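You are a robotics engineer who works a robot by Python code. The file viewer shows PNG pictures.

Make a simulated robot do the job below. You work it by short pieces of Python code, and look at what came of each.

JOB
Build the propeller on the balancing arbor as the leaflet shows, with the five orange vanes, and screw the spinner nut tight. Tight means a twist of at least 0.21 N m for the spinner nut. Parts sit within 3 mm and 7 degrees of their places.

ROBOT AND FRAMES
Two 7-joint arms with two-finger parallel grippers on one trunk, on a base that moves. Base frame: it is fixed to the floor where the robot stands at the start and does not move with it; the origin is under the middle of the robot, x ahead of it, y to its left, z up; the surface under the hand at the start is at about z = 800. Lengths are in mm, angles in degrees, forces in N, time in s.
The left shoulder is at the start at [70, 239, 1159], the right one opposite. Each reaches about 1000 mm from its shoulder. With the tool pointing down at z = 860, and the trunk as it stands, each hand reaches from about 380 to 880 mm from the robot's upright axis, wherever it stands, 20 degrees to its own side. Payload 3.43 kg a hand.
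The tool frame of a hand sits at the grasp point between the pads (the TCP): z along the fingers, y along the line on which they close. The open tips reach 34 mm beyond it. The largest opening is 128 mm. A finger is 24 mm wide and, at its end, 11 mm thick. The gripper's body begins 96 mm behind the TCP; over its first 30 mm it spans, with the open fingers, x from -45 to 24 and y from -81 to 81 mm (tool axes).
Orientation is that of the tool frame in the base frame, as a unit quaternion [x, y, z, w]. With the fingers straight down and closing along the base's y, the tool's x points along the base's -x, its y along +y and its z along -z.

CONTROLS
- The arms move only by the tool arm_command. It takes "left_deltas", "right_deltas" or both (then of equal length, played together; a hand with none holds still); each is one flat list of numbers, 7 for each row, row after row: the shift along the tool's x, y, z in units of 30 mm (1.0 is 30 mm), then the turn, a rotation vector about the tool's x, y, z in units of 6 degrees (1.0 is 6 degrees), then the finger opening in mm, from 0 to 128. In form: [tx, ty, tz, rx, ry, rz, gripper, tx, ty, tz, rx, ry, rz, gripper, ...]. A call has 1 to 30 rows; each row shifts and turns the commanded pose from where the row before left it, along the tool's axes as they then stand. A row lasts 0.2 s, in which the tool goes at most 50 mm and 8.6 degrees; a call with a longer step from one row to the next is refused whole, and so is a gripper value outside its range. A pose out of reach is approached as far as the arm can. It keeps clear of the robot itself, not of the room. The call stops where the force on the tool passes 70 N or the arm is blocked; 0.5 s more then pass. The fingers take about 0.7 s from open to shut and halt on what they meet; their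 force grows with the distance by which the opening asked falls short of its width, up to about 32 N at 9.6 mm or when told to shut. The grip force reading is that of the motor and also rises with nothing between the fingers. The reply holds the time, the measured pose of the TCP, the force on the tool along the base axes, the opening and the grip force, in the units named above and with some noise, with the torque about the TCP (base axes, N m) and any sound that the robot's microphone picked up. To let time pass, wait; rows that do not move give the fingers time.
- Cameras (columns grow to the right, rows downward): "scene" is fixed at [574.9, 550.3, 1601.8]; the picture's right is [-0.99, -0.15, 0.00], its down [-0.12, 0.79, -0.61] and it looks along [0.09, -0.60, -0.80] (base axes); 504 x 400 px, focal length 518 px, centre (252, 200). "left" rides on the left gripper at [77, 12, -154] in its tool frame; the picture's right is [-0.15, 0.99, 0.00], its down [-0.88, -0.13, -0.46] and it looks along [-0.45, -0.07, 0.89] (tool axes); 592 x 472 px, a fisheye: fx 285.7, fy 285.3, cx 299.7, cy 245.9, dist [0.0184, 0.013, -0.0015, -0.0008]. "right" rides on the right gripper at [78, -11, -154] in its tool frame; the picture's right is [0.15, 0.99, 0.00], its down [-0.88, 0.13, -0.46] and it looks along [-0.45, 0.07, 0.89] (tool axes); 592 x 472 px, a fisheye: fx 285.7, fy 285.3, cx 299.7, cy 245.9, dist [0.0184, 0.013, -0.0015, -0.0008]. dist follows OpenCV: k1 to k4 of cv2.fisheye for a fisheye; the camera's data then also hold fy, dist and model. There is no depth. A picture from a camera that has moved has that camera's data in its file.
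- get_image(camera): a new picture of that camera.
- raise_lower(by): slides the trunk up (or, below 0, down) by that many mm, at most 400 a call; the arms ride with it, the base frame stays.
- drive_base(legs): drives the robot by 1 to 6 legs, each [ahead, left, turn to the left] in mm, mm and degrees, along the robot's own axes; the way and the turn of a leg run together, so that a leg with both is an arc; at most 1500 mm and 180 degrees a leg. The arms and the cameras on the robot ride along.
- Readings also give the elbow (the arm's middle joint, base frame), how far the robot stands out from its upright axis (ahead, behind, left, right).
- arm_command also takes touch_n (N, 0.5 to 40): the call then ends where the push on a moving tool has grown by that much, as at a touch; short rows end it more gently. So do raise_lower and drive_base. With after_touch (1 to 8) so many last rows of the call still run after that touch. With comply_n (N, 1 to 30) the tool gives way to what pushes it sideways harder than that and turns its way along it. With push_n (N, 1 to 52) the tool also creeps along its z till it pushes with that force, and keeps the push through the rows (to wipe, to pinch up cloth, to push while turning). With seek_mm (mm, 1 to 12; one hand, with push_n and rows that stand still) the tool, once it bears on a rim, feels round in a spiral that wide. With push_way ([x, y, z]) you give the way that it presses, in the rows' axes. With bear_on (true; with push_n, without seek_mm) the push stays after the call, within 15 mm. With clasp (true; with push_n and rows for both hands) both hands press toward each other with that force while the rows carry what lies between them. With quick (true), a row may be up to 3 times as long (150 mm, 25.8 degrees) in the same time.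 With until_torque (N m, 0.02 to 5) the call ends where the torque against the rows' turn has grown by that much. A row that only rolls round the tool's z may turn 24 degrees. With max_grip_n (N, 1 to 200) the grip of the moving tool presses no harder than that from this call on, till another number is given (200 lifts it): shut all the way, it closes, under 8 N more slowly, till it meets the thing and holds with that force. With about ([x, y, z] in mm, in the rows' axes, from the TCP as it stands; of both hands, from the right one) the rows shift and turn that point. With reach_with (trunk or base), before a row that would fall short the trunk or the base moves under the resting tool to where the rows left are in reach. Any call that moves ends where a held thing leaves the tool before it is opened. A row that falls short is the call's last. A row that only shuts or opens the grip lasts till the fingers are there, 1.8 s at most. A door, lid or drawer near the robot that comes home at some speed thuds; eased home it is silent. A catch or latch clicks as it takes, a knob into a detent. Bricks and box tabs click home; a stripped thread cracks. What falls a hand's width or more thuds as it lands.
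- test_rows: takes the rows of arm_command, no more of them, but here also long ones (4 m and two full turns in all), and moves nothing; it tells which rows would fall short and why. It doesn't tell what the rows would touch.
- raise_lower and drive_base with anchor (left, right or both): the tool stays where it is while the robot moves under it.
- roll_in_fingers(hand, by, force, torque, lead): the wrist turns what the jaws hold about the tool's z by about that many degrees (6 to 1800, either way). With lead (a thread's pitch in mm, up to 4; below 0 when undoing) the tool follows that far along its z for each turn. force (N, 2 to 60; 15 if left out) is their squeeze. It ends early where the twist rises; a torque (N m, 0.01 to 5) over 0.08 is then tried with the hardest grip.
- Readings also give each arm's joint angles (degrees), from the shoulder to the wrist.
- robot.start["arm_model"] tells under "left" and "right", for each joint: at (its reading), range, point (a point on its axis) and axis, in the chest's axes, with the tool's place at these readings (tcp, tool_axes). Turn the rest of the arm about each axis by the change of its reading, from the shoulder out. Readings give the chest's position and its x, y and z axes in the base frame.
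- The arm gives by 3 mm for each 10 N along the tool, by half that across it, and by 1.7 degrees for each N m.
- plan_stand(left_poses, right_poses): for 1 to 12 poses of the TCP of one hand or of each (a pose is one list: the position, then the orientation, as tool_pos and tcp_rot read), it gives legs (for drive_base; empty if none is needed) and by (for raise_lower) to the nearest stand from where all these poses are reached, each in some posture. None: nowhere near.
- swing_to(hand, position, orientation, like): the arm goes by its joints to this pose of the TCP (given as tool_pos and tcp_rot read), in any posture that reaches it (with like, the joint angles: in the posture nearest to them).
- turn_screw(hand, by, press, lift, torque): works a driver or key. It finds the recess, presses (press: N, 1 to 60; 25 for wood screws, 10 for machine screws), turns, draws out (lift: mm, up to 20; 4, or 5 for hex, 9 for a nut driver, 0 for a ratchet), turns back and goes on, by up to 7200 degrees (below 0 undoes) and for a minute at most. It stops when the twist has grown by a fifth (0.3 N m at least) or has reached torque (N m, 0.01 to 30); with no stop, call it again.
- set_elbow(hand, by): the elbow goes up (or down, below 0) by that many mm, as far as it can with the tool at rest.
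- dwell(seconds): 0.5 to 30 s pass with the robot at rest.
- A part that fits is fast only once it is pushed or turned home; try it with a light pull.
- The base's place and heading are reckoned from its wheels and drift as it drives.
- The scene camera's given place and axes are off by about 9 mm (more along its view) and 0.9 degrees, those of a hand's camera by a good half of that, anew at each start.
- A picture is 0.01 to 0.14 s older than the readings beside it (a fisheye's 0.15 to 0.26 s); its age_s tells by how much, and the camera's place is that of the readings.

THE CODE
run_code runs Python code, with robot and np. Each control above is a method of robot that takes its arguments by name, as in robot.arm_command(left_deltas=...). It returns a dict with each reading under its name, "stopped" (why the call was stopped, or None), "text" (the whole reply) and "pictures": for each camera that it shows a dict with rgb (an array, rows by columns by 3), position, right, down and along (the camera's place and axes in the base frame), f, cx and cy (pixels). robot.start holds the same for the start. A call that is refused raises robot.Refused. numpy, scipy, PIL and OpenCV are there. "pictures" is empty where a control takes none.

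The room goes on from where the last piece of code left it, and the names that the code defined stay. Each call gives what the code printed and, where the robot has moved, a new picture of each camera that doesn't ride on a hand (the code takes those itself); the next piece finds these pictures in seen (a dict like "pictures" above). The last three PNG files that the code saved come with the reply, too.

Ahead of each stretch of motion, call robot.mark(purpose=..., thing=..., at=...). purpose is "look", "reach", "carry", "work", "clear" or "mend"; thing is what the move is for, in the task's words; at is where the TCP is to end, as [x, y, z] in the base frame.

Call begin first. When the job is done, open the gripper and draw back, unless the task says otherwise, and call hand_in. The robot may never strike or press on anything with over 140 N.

Request:
begin()

```text
The code runs in /workdir/runs/start0.
t: 0.0
left_tool_pos: [528.2, 257.4, 1086.9]
left_tcp_rot: [-0.001, 1.0, -0.001, -0.001]
left_force: [0.4, 0.4, 0.0]
left_moment: [0.01, 0.04, -0.02]
left_opening: 127.9
left_grasp_force: 0.0
left_joint angles: [96.7, 48.1, -71.6, 113.0, 103.8, -109.4, 68.1]
left_elbow: [372.6, 538.0, 1203.5]
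right_tool_pos: [500.0, -151.1, 1081.2]
right_tcp_rot: [0.0, 1.0, 0.001, -0.001]
right_force: [0.4, 0.4, -0.2]
right_moment: [0.02, -0.01, 0.0]
right_opening: 128.0
right_grasp_force: 0.2
right_joint angles: [92.4, 34.5, -65.7, 116.9, -76.1, 111.7, -94.5]
right_elbow: [440.8, -457.8, 1188.3]
trunk travel left (down, up): [-639.0, 301.0]
robot x, y, heading: [-0.9, -1.2, -0.1]
stands out: [580.0, 299.0, 617.0, 537.0]
chest position: [4.6, 0.6, 1158.6]
chest axes: [[1.0, 0.0, -0.0041], [0.0, 1.0, -0.0004], [0.0041, 0.0004, 1.0]]
at 0 s; pictures: scene
```

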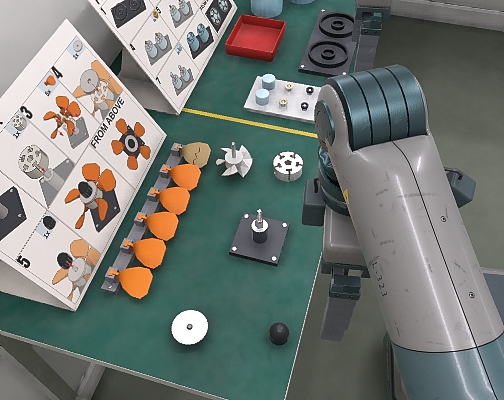

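```python
from PIL import Image
import cv2, json
def save(p,name,scale=1):
    im=Image.fromarray(p['rgb'])
    if scale!=1: im=im.resize((int(im.width*scale),int(im.height*scale)),Image.LANCZOS)
    im.save(name)
P={}
for c in ['scene','left','right']:
    r=robot.get_image(camera=c)
    P[c]=r['pictures'][c]
    print(c,{k:v for k,v in P[c].items() if k!='rgb'})
    save(P[c],f'{c}0.png',3 if c=='scene' else 2)
print(robot.start['arm_model'])
print(robot.start.keys())
```

```text
scene {'position': array([ 574.9,  550.3, 1601.8]), 'right': array([-0.9887, -0.1499,  0.    ]), 'down': array([-0.1193,  0.7869, -0.6055]), 'along': array([ 0.0907, -0.5986, -0.7959]), 'f': 517.9, 'cx': 252.0, 'cy': 200.0, 'age_s': 0.052}
left {'position': array([ 450.9,  270.5, 1238.6]), 'right': array([ 0.1438,  0.9896, -0.0029]), 'down': array([ 0.8817, -0.1267,  0.4546]), 'along': array([ 0.4495, -0.0679, -0.8907]), 'f': 285.7, 'cx': 299.7, 'cy': 245.9, 'fy': 285.3, 'dist': array([ 0.0184,  0.013 , -0.0015, -0.0008]), 'model': 'fisheye', 'age_s': 0.201}
right {'position': array([ 420.6, -161.6, 1235.1]), 'right': array([-1.454e-01,  9.894e-01, -8.000e-04]), 'down': array([0.8808, 0.1298, 0.4553]), 'along': array([ 0.4505,  0.0654, -0.8903]), 'f': 285.7, 'cx': 299.7, 'cy': 245.9, 'fy': 285.3, 'dist': array([ 0.0184,  0.013 , -0.0015, -0.0008]), 'model': 'fisheye', 'age_s': 0.189}
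{'left': {'at': [96.7, 48.07, -71.56, 113.03, 103.82, -109.43, 68.11], 'range': [[-66.0, 170.0], [-23.0, 147.0], [-147.0, 147.0], [2.0, 144.0], [-164.0, 164.0], [-115.0, 115.0], [-172.0, 172.0]], 'point': [[65.2, 162.8, 0.7], [65.2, 238.9, 0.7], [150.5, 334.6, 11.1], [371.0, 537.0, 48.5], [437.1, 457.0, 92.1], [517.3, 256.9, 168.9], [517.6, 256.8, 113.9]], 'axis': [[0.0, -1.0, -0.0004], [-0.1208, -0.0004, 0.9927], [-0.6633, -0.744, -0.081], [0.3482, -0.2109, -0.9134], [-0.3502, 0.8745, -0.3355], [-0.9276, -0.3736, -0.0058], [-0.0065, 0.0006, 1.0]], 'slides': [False, False, False, False, False, False, False], 'tcp': [518.8, 256.7, -67.1], 'tool_axes': [[-1.0, -0.0009, -0.0065], [-0.0009, 1.0, -0.0007], [0.0065, -0.0006, -1.0]]}, 'right': {'at': [92.38, 34.5, -65.75, 116.89, -76.13, 111.69, -94.54], 'range': [[-66.0, 170.0], [-23.0, 147.0], [-147.0, 147.0], [2.0, 144.0], [-164.0, 164.0], [-115.0, 115.0], [-172.0, 172.0]], 'point': [[65.2, -163.8, 0.6], [65.2, -239.9, 0.5], [171.0, -312.7, 5.3], [434.1, -458.1, 30.7], [473.1, -363.7, 78.1], [489.4, -151.7, 162.9], [489.7, -151.7, 107.9]], 'axis': [[0.0, -1.0, -0.0004], [0.0456, 0.0004, -0.999], [0.8233, -0.5664, 0.0374], [-0.274, -0.3389, 0.9], [0.071, 0.9262, 0.3704], [-0.9968, 0.0793, -0.0072], [0.0072, 0.0003, -1.0]], 'slides': [False, False, False, False, False, False, False], 'tcp': [491.1, -151.7, -73.1], 'tool_axes': [[-1.0, 0.0002, -0.0072], [0.0002, 1.0, 0.0003], [0.0072, 0.0003, -1.0]]}}
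dict_keys(['stopped', 'text', 't', 'left_tool_pos', 'left_tcp_rot', 'left_force', 'left_moment', 'left_opening', 'left_grasp_force', 'left_joint angles', 'left_elbow', 'right_tool_pos', 'right_tcp_rot', 'right_force', 'right_moment', 'right_opening', 'right_grasp_force', 'right_joint angles', 'right_elbow', 'trunk travel left (down, up)', 'robot x, y, heading', 'stands out', 'chest position', 'chest axes', 'pictures', 'arm_model'])
at 0 s; pictures: scene0.png, left0.png, right0.png
```

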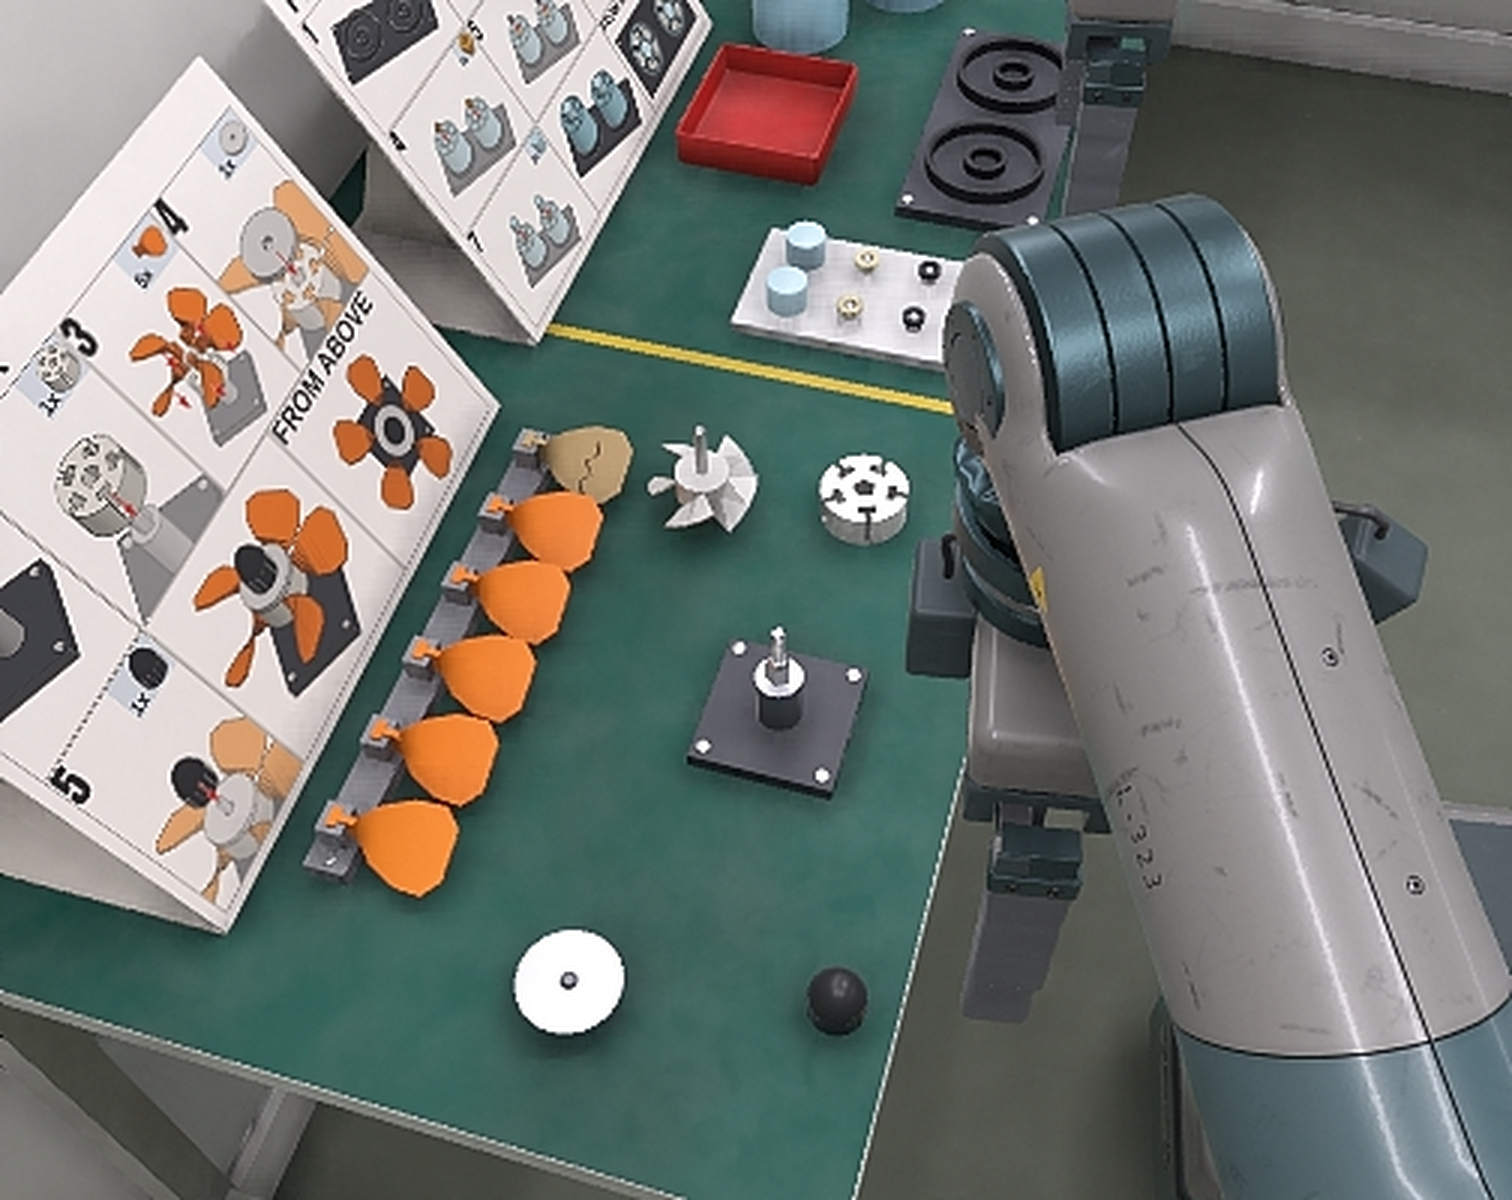

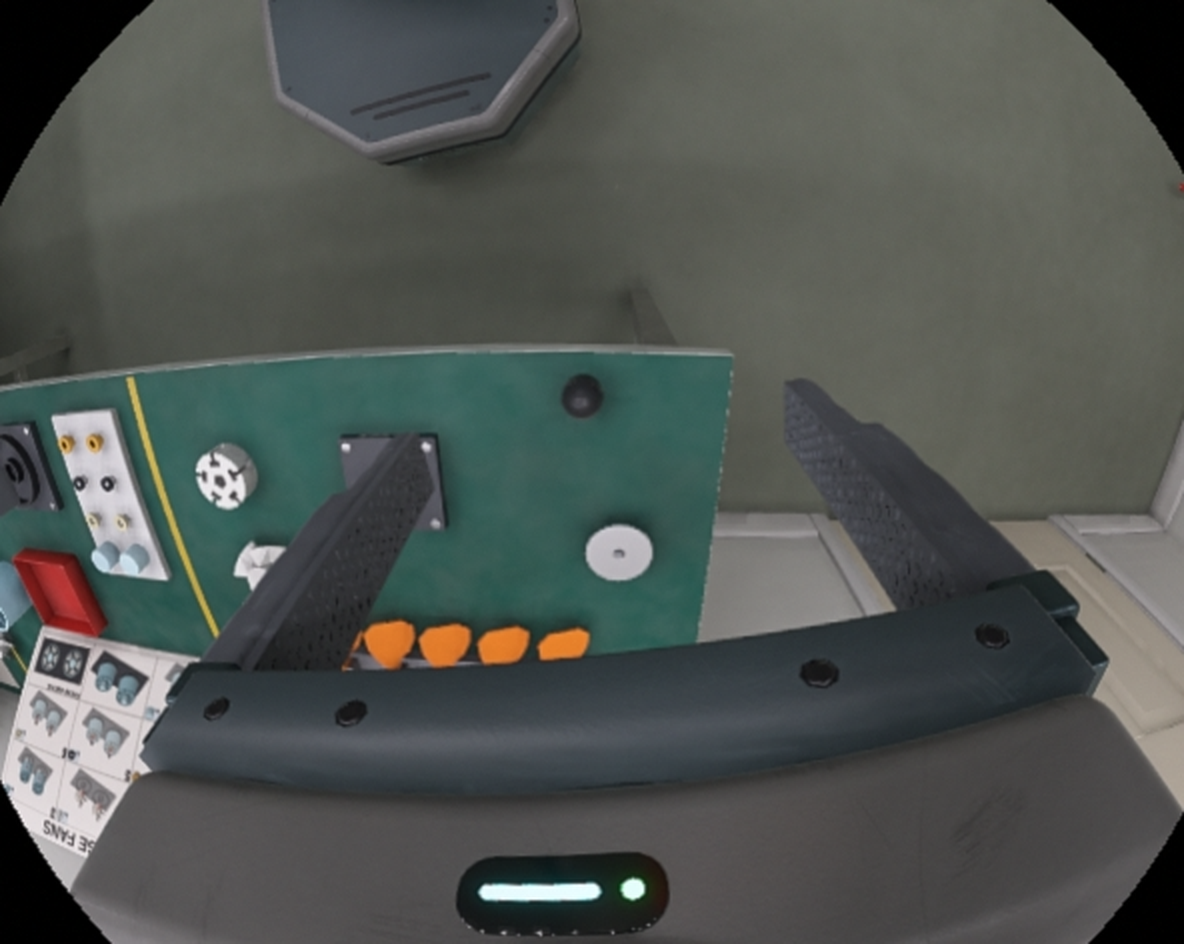

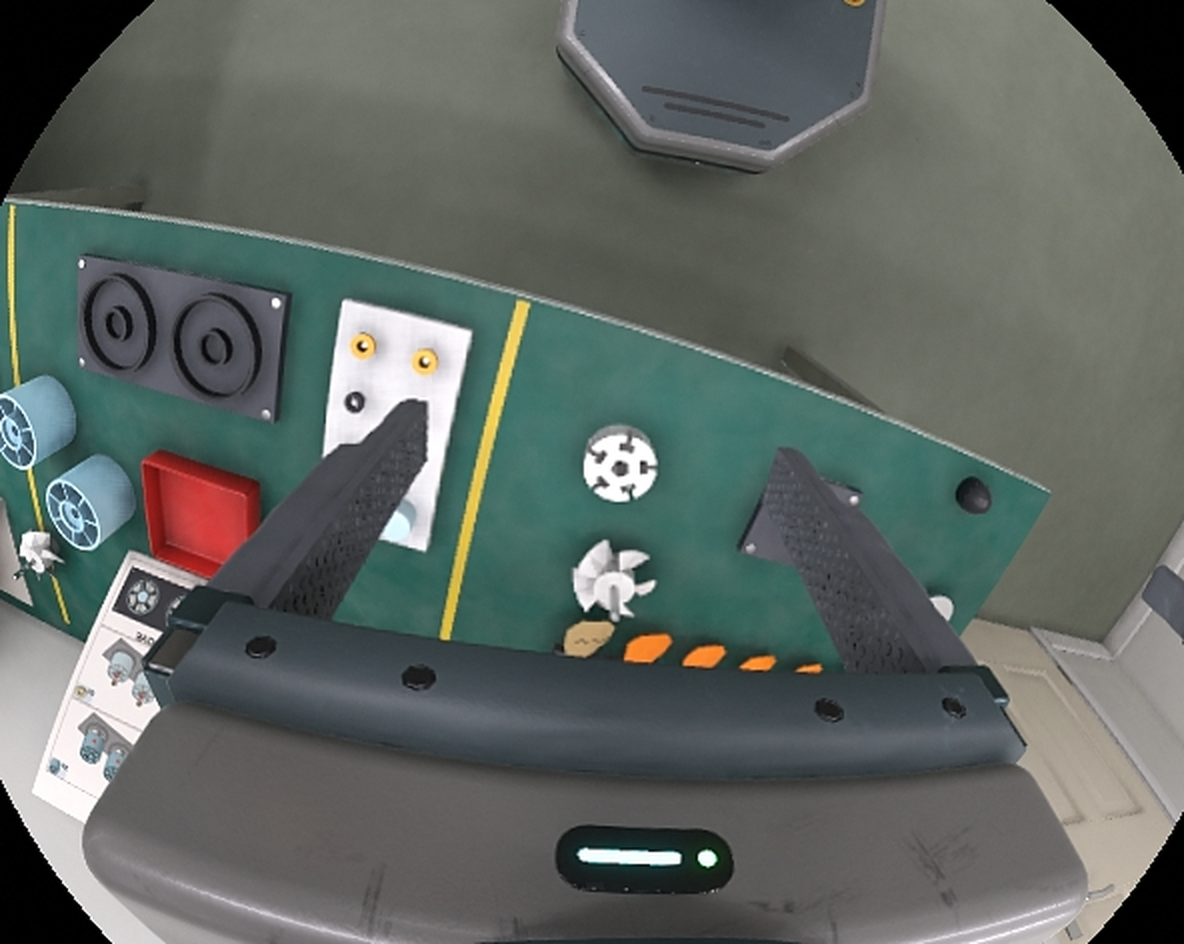

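```python
def avg(c,n=8):
    L=[robot.get_image(camera=c)['pictures'][c] for i in range(n)]
    p=dict(L[-1]); 
    p['f32']=np.mean([q['rgb'].astype(np.float32) for q in L],0)
    p['rgb']=np.clip(p['f32']+.5,0,255).astype(np.uint8)
    for k in ['position','right','down','along']:
        p[k]=np.mean([q[k] for q in L],0)
    return p
def crop(p,x0,y0,x1,y1,s,name):
    im=Image.fromarray(p['rgb'][y0:y1,x0:x1]).resize(((x1-x0)*s,(y1-y0)*s),Image.BICUBIC); im.save(name)
S0=avg('scene',10)
src=np.float32([[66,19],[167,135],[75,311],[-80,200]])
# rough rectification
dst=np.float32([[1400,0],[1400,1000],[0,1000],[0,0]])
H=cv2.getPerspectiveTransform(src,dst)
Image.fromarray(cv2.warpPerspective(S0['rgb'],H,(1400,1000),flags=cv2.INTER_CUBIC)).save('leaf.png')
crop(S0,90,130,230,310,7,'vanes.png')
crop(S0,205,130,325,275,8,'hub.png')
```

```text
at 0 s; pictures: leaf.png, vanes.png, hub.png
```

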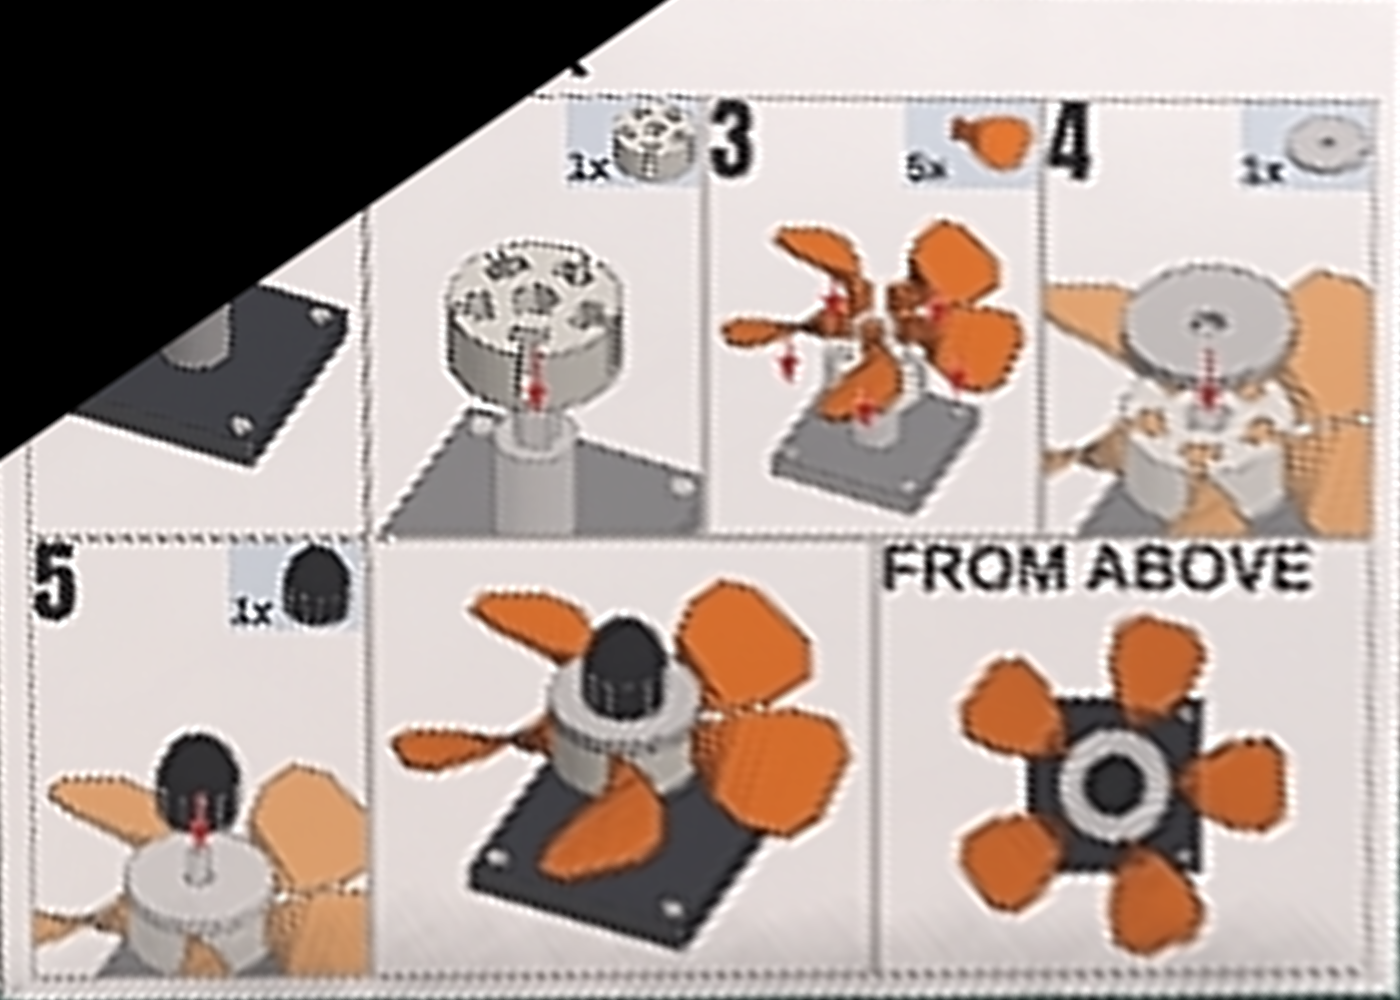

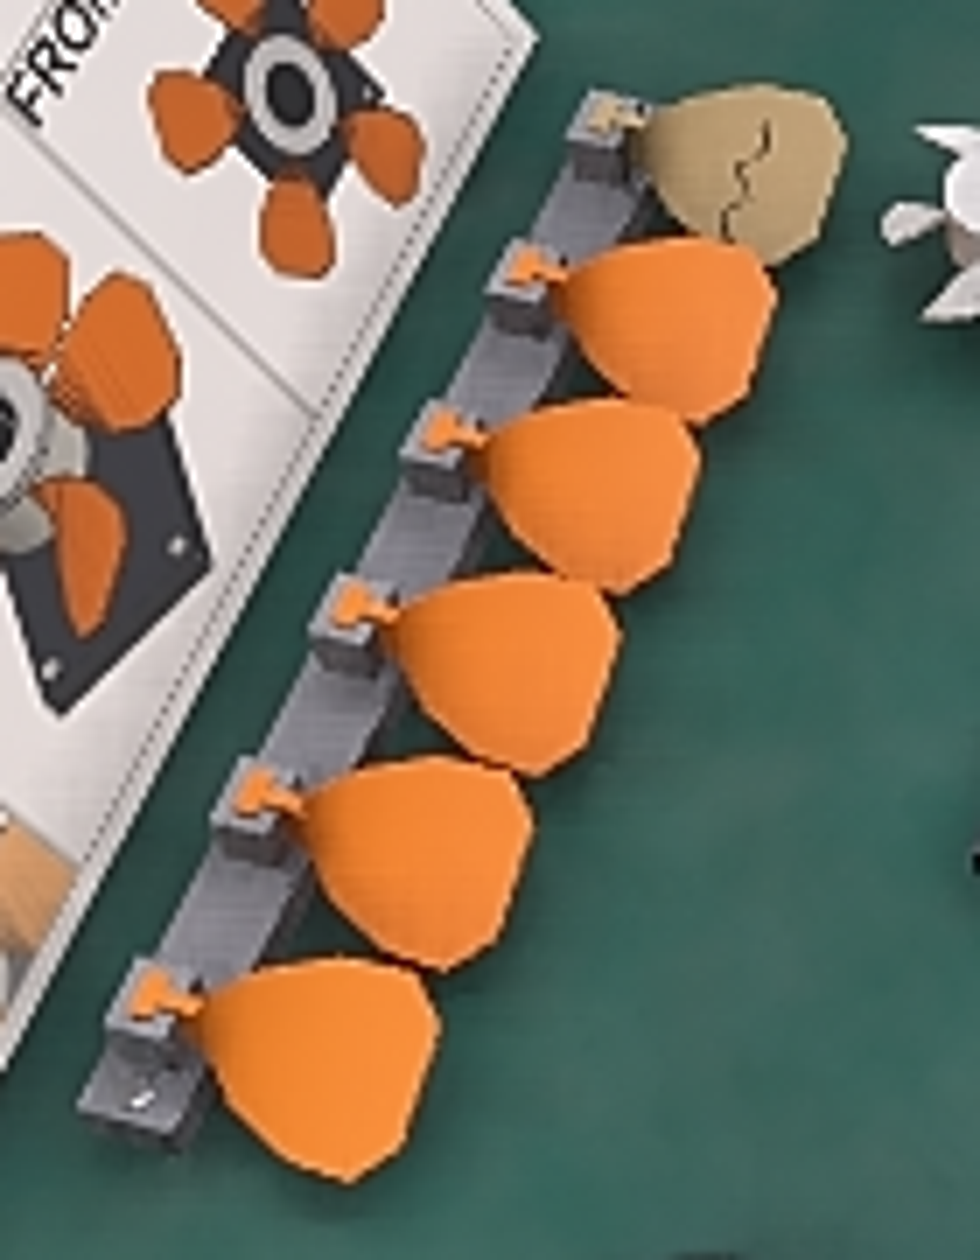

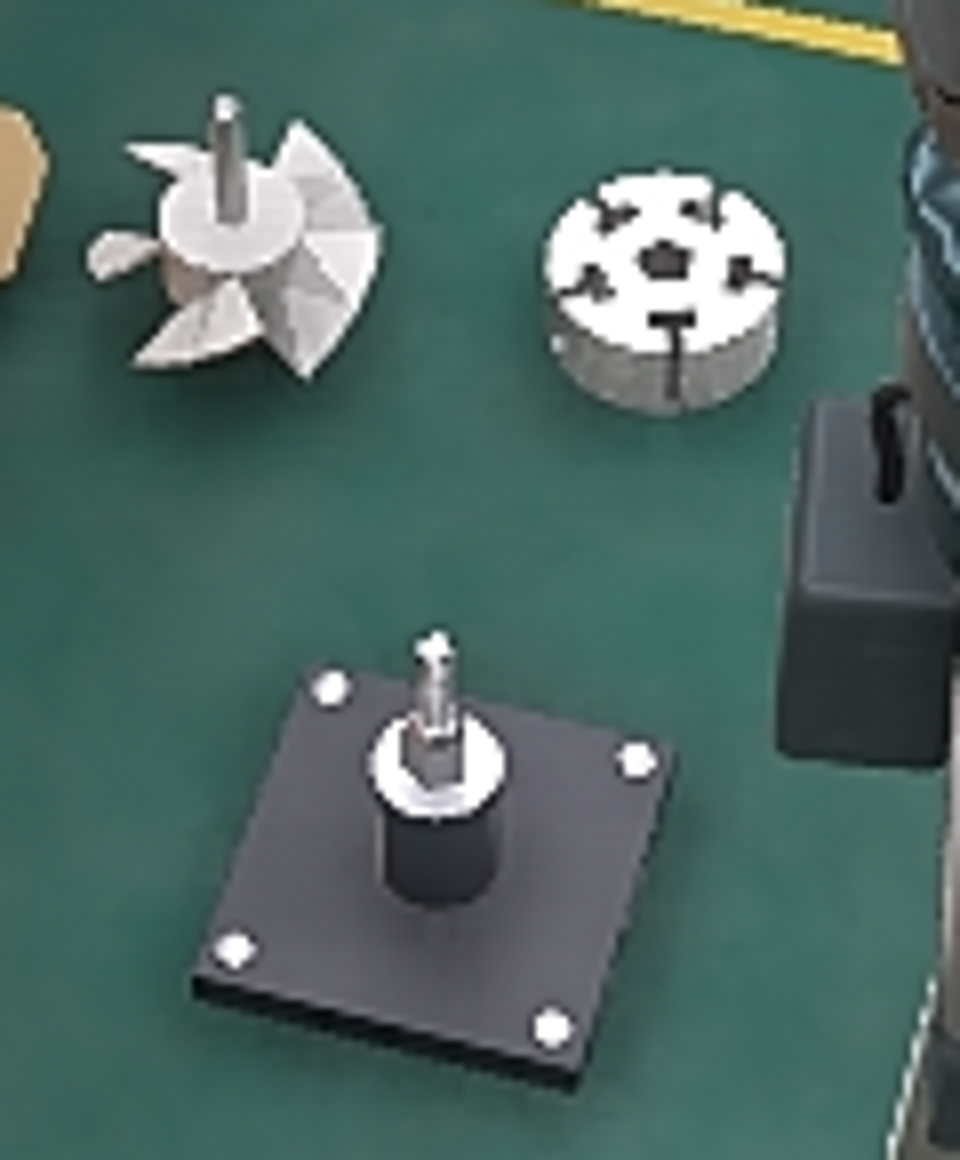

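```python
from scipy.spatial.transform import Rotation as Rot
from scipy.optimize import least_squares
def Rc(p):
    M=np.stack([p['right'],p['down'],p['along']],1)
    U,_,V=np.linalg.svd(M); return U@V
def proj(p,X):
    X=np.atleast_2d(np.asarray(X,float)); Y=(X-p['position'])@Rc(p)
    if 'dist' in p:
        r=np.hypot(Y[:,0],Y[:,1]); th=np.arctan2(r,Y[:,2]); k=p['dist']
        td=th*(1+k[0]*th**2+k[1]*th**4+k[2]*th**6+k[3]*th**8); s=td/np.maximum(r,1e-9)
        return np.stack([p['f']*Y[:,0]*s+p['cx'],p['fy']*Y[:,1]*s+p['cy']],1)
    return np.stack([p['f']*Y[:,0]/Y[:,2]+p['cx'],p['f']*Y[:,1]/Y[:,2]+p['cy']],1)
def ray(p,uv):
    uv=np.atleast_2d(np.asarray(uv,float))
    if 'dist' in p:
        a=(uv[:,0]-p['cx'])/p['f']; b=(uv[:,1]-p['cy'])/p['fy']; td=np.hypot(a,b); th=td.copy(); k=p['dist']
        for i in range(20): th=td/(1+k[0]*th**2+k[1]*th**4+k[2]*th**6+k[3]*th**8)
        s=np.sin(th)/np.maximum(td,1e-9); d=np.stack([a*s,b*s,np.cos(th)],1)
    else:
        d=np.stack([(uv[:,0]-p['cx'])/p['f'],(uv[:,1]-p['cy'])/p['f'],np.ones(len(uv))],1); d/=np.linalg.norm(d,axis=1)[:,None]
    return d@Rc(p).T
def onz(p,uv,z):
    d=ray(p,uv); t=(z-p['position'][2])/d[:,2]; return p['position']+d*t[:,None]
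def tri(obs):
    A=np.zeros((3,3));b=np.zeros(3)
    for p,uv in obs:
        d=ray(p,uv)[0]; M=np.eye(3)-np.outer(d,d); A+=M;b+=M@p['position']
    X=np.linalg.solve(A,b); return X,[np.round(proj(p,X)[0]-uv,1) for p,uv in obs]
np.set_printoptions(precision=2,suppress=True,linewidth=150)
from PIL import ImageDraw
def cropg(p,x0,y0,x1,y1,s,name,pts=None,lines=None,step=10,gamma=1):
    a=p['rgb'][y0:y1,x0:x1]
    if gamma!=1: a=(255*(a/255.)**gamma).astype(np.uint8)
    im=Image.fromarray(a).resize(((x1-x0)*s,(y1-y0)*s),Image.BICUBIC); d=ImageDraw.Draw(im)
    T=lambda u,v:((u-x0+.5)*s,(v-y0+.5)*s)
    for u in range((x0//step+1)*step,x1,step):
        x,_=T(u,0); d.line([(x,0),(x,8)],fill=(255,255,0)); d.text((x+2,8),str(u),fill=(255,255,0))
    for v in range((y0//step+1)*step,y1,step):
        _,y=T(0,v); d.line([(0,y),(8,y)],fill=(255,255,0)); d.text((10,y-5),str(v),fill=(255,255,0))
    if pts is not None:
        for u,v in pts:
            x,y=T(u,v); d.ellipse([x-2,y-2,x+2,y+2],outline=(255,0,0))
    if lines is not None:
        for l in lines: d.line([T(u,v) for u,v in l],fill=(255,0,255),width=1)
    if name: im.save(name)
    return im
L0=avg('left',8); R0=avg('right',8)
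r=robot.get_image(camera='left'); print(r['text'])
cropg(L0,85,175,340,345,5,'l.png')
cropg(R0,270,200,450,345,7,'r.png')
for n,uv,z in [('hub',(288,162.5),825),('nut',(279,334),815),('plate',(190,327),810),('arb',(259.5,239),808),('v1',(112,272),830),('v5',(165,168),830),('v1tip',(151,284),830)]:
    print(n,onz(S0,uv,z))
```

```text
taken
hub [[ 606.55 -137.64  825.  ]]
nut [[581.77 217.56 815.  ]]
plate [[725.69 225.22 810.  ]]
arb [[638.51  39.45 808.  ]]
v1 [[874.32 156.79 830.  ]]
v5 [[843.73 -82.69 830.  ]]
v1tip [[802.96 168.96 830.  ]]
at 0 s; pictures: l.png, r.png
```

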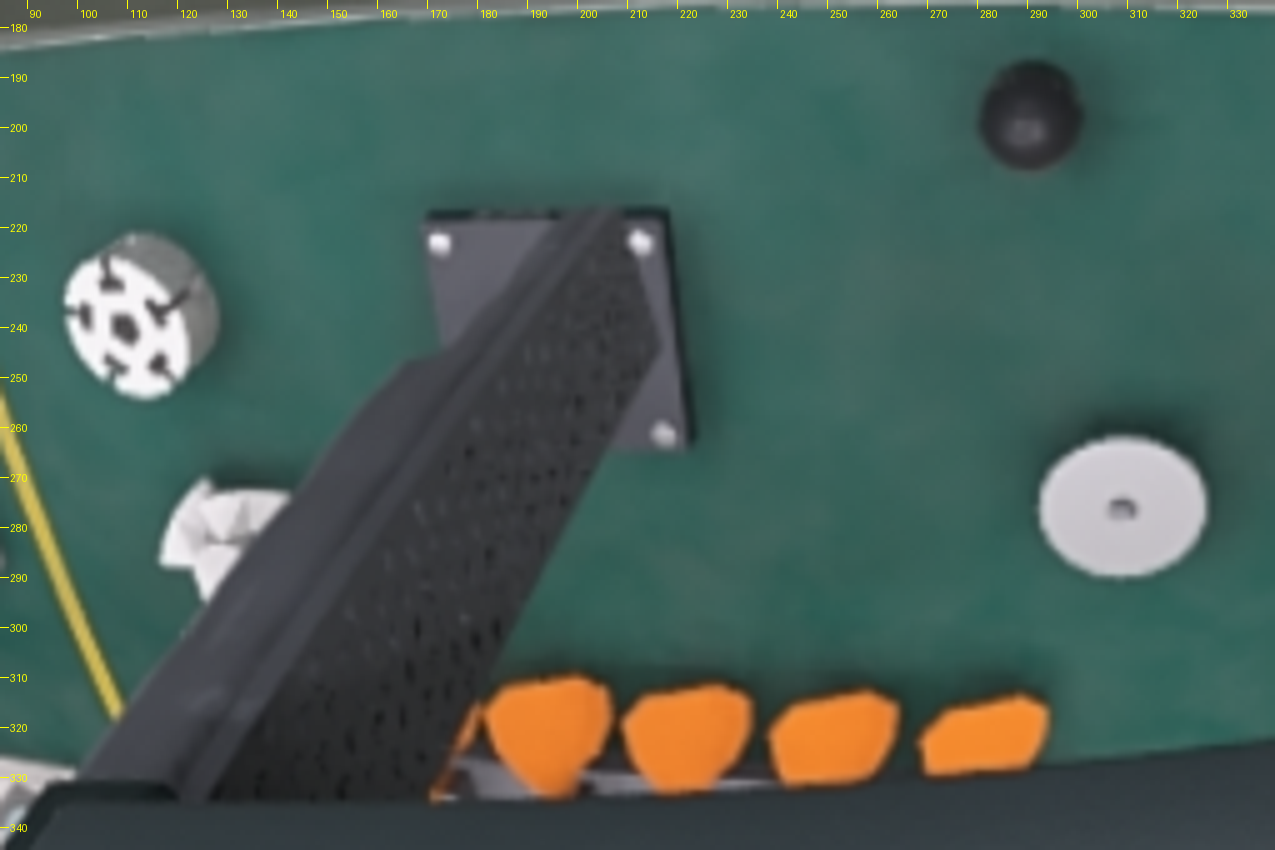

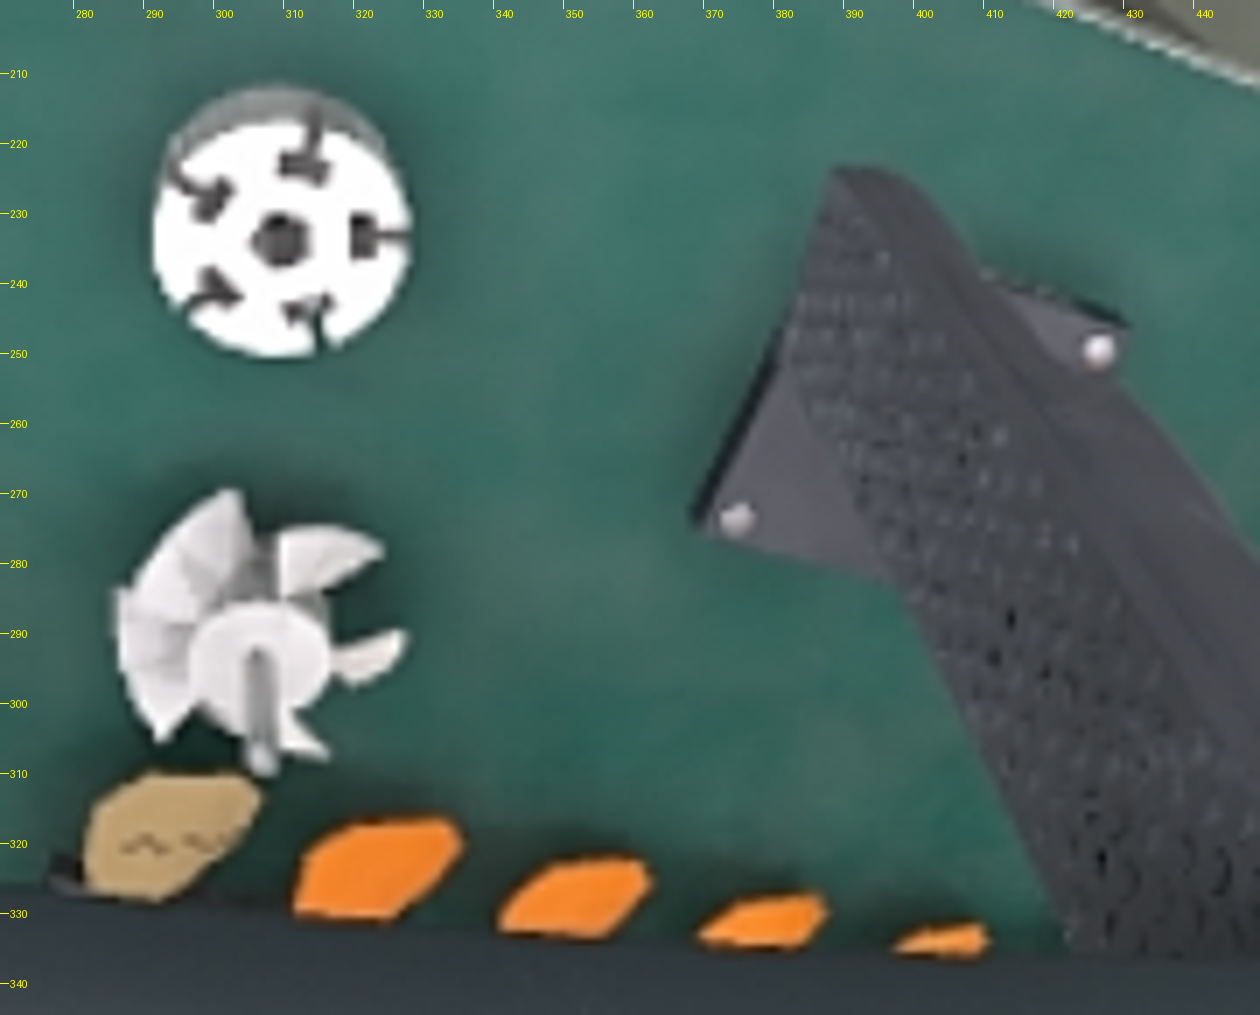

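```python
O={'A':[(S0,(245.6,215.5)),(R0,(374.7,273.5))],
'B':[(S0,(284,224.5)),(L0,(172.3,223))],
'C':[(S0,(233.6,248.1)),(L0,(217,261))],
'D':[(S0,(273.4,257.9)),(L0,(212.5,223)),(R0,(426.3,249.3))],
'hub':[(S0,(287.9,162)),(L0,(109.5,240)),(R0,(309.5,233.7))],
'hubLR':[(L0,(109.5,240)),(R0,(309.5,233.7))],
'plate':[(S0,(189.3,326.6)),(L0,(309,276))]}
for k,v in O.items(): print(k,*tri(v))
cropg(S0,160,300,300,355,9,'pn.png',gamma=0.7)
cropg(S0,240,200,280,250,22,'arb.png',step=5)
cropg(S0,95,230,170,305,14,'v.png',step=5,gamma=0.8)
```

```text
A [666.64   5.04 824.44] [array([1.5, 1.2]), array([-1. ,  1.7])]
B [594.29  19.73 818.06] [array([1.1, 5.5]), array([-4.6,  3.7])]
C [676.24  83.2  820.7 ] [array([1.2, 5. ]), array([-3.8,  3.4])]
D [605.7   91.89 817.38] [array([0.6, 5.6]), array([-5.3,  3.4]), array([ 0.6, -0.1])]
hub [ 602.27 -121.25  828.99] [array([1.5, 5.6]), array([-3.5,  4.3]), array([-0.9, -0.3])]
hubLR [ 602.63 -118.57  819.61] [array([0.1, 2. ]), array([ 0.5, -2.4])]
plate [717.36 242.03 837.22] [array([1.9, 4.1]), array([-2.6,  3.1])]
at 0 s; pictures: pn.png, arb.png, v.png
```

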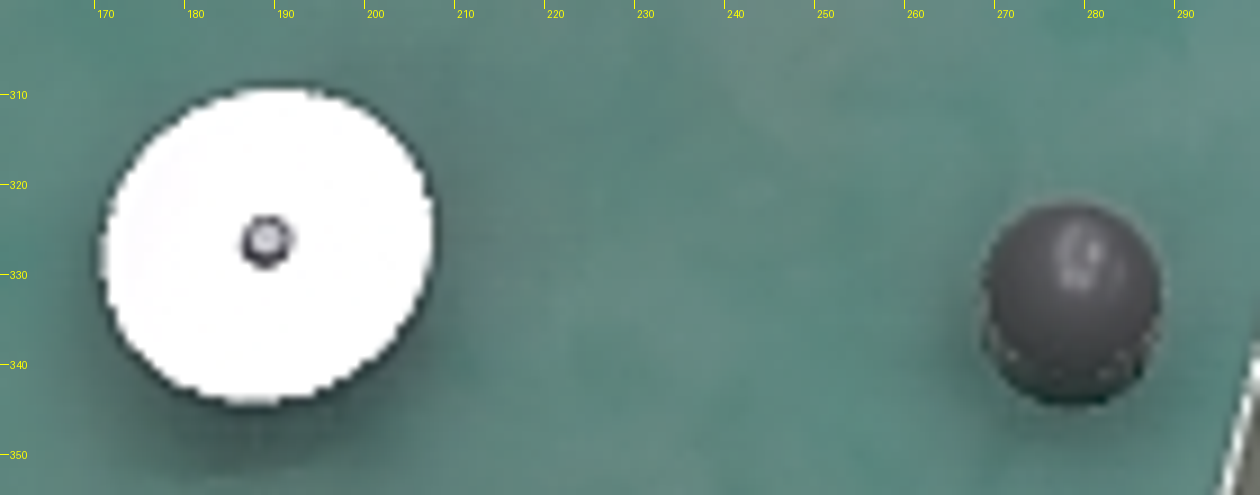

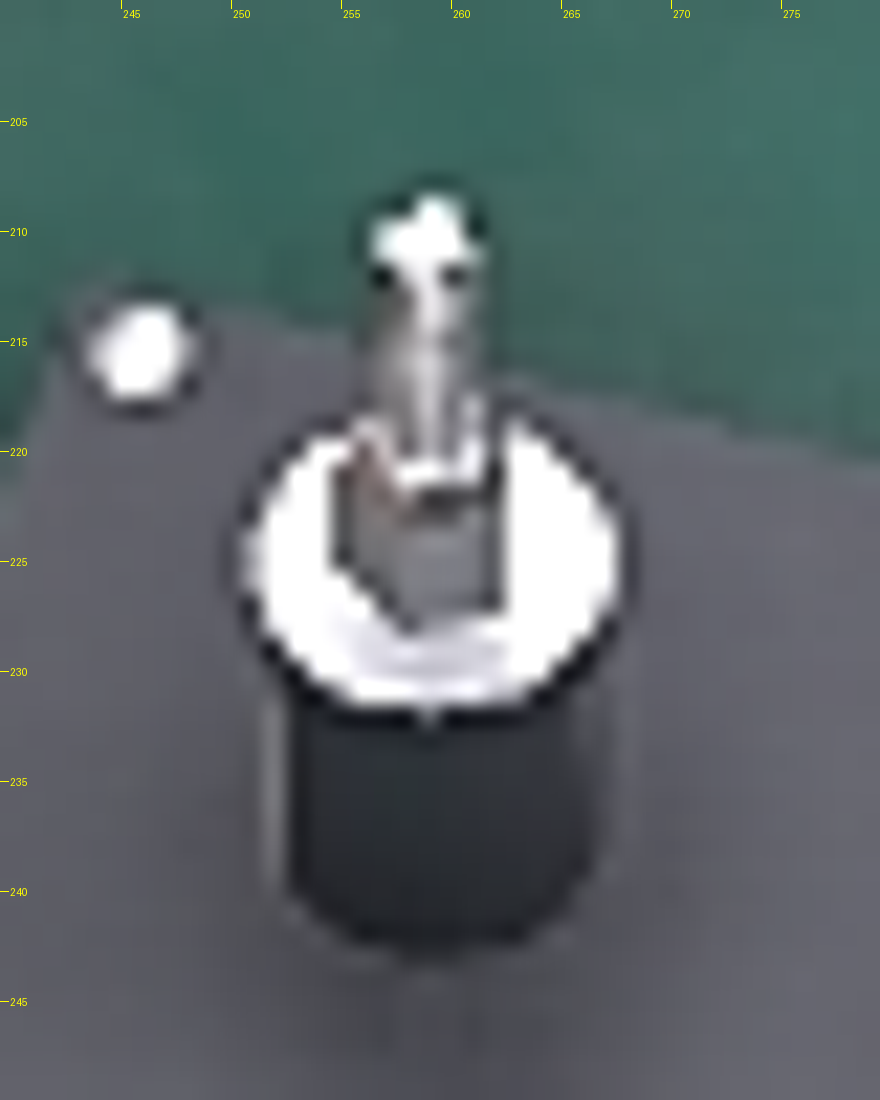

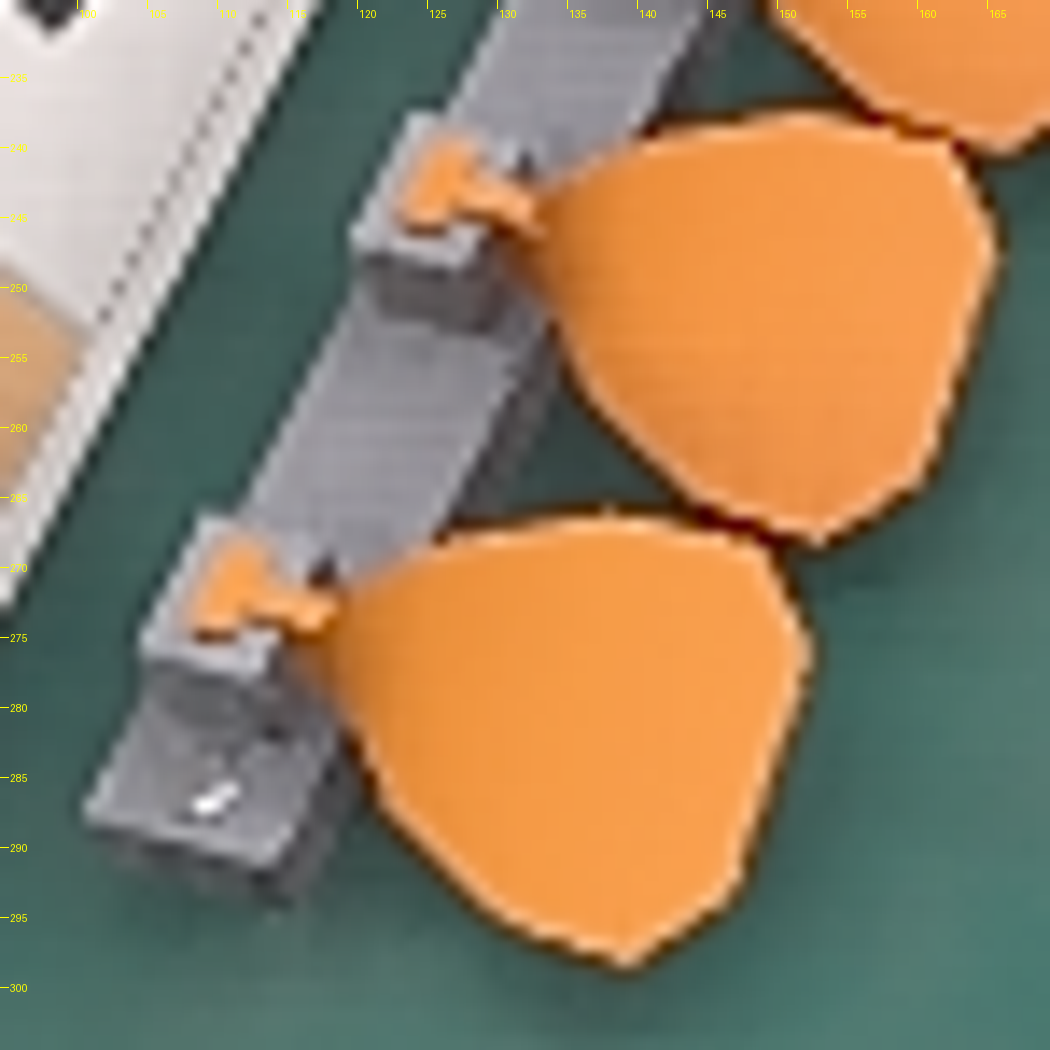

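```python
cropg(S0,215,0,360,140,8,'a.png')
cropg(R0,20,110,280,330,5,'b.png')
cropg(L0,0,180,130,330,8,'c.png')
r=robot.get_image(camera='right'); print(r.keys())
print(np.array([robot.get_image(camera='right')['pictures']['right']['position'] for i in range(6)]))
print(np.array([robot.get_image(camera='right')['pictures']['right']['along']*1000 for i in range(6)]))
```

```text
dict_keys(['stopped', 'text', 'taken', 'pictures'])
[[ 420.6 -161.6 1235.1]
 [ 420.6 -161.6 1235.1]
 [ 420.6 -161.6 1235.1]
 [ 420.6 -161.6 1235.1]
 [ 420.6 -161.6 1235.1]
 [ 420.6 -161.6 1235.1]]
[[ 450.5   65.4 -890.3]
 [ 450.5   65.4 -890.3]
 [ 450.5   65.4 -890.3]
 [ 450.5   65.4 -890.3]
 [ 450.5   65.4 -890.3]
 [ 450.5   65.4 -890.3]]
at 0 s; pictures: a.png, b.png, c.png
```

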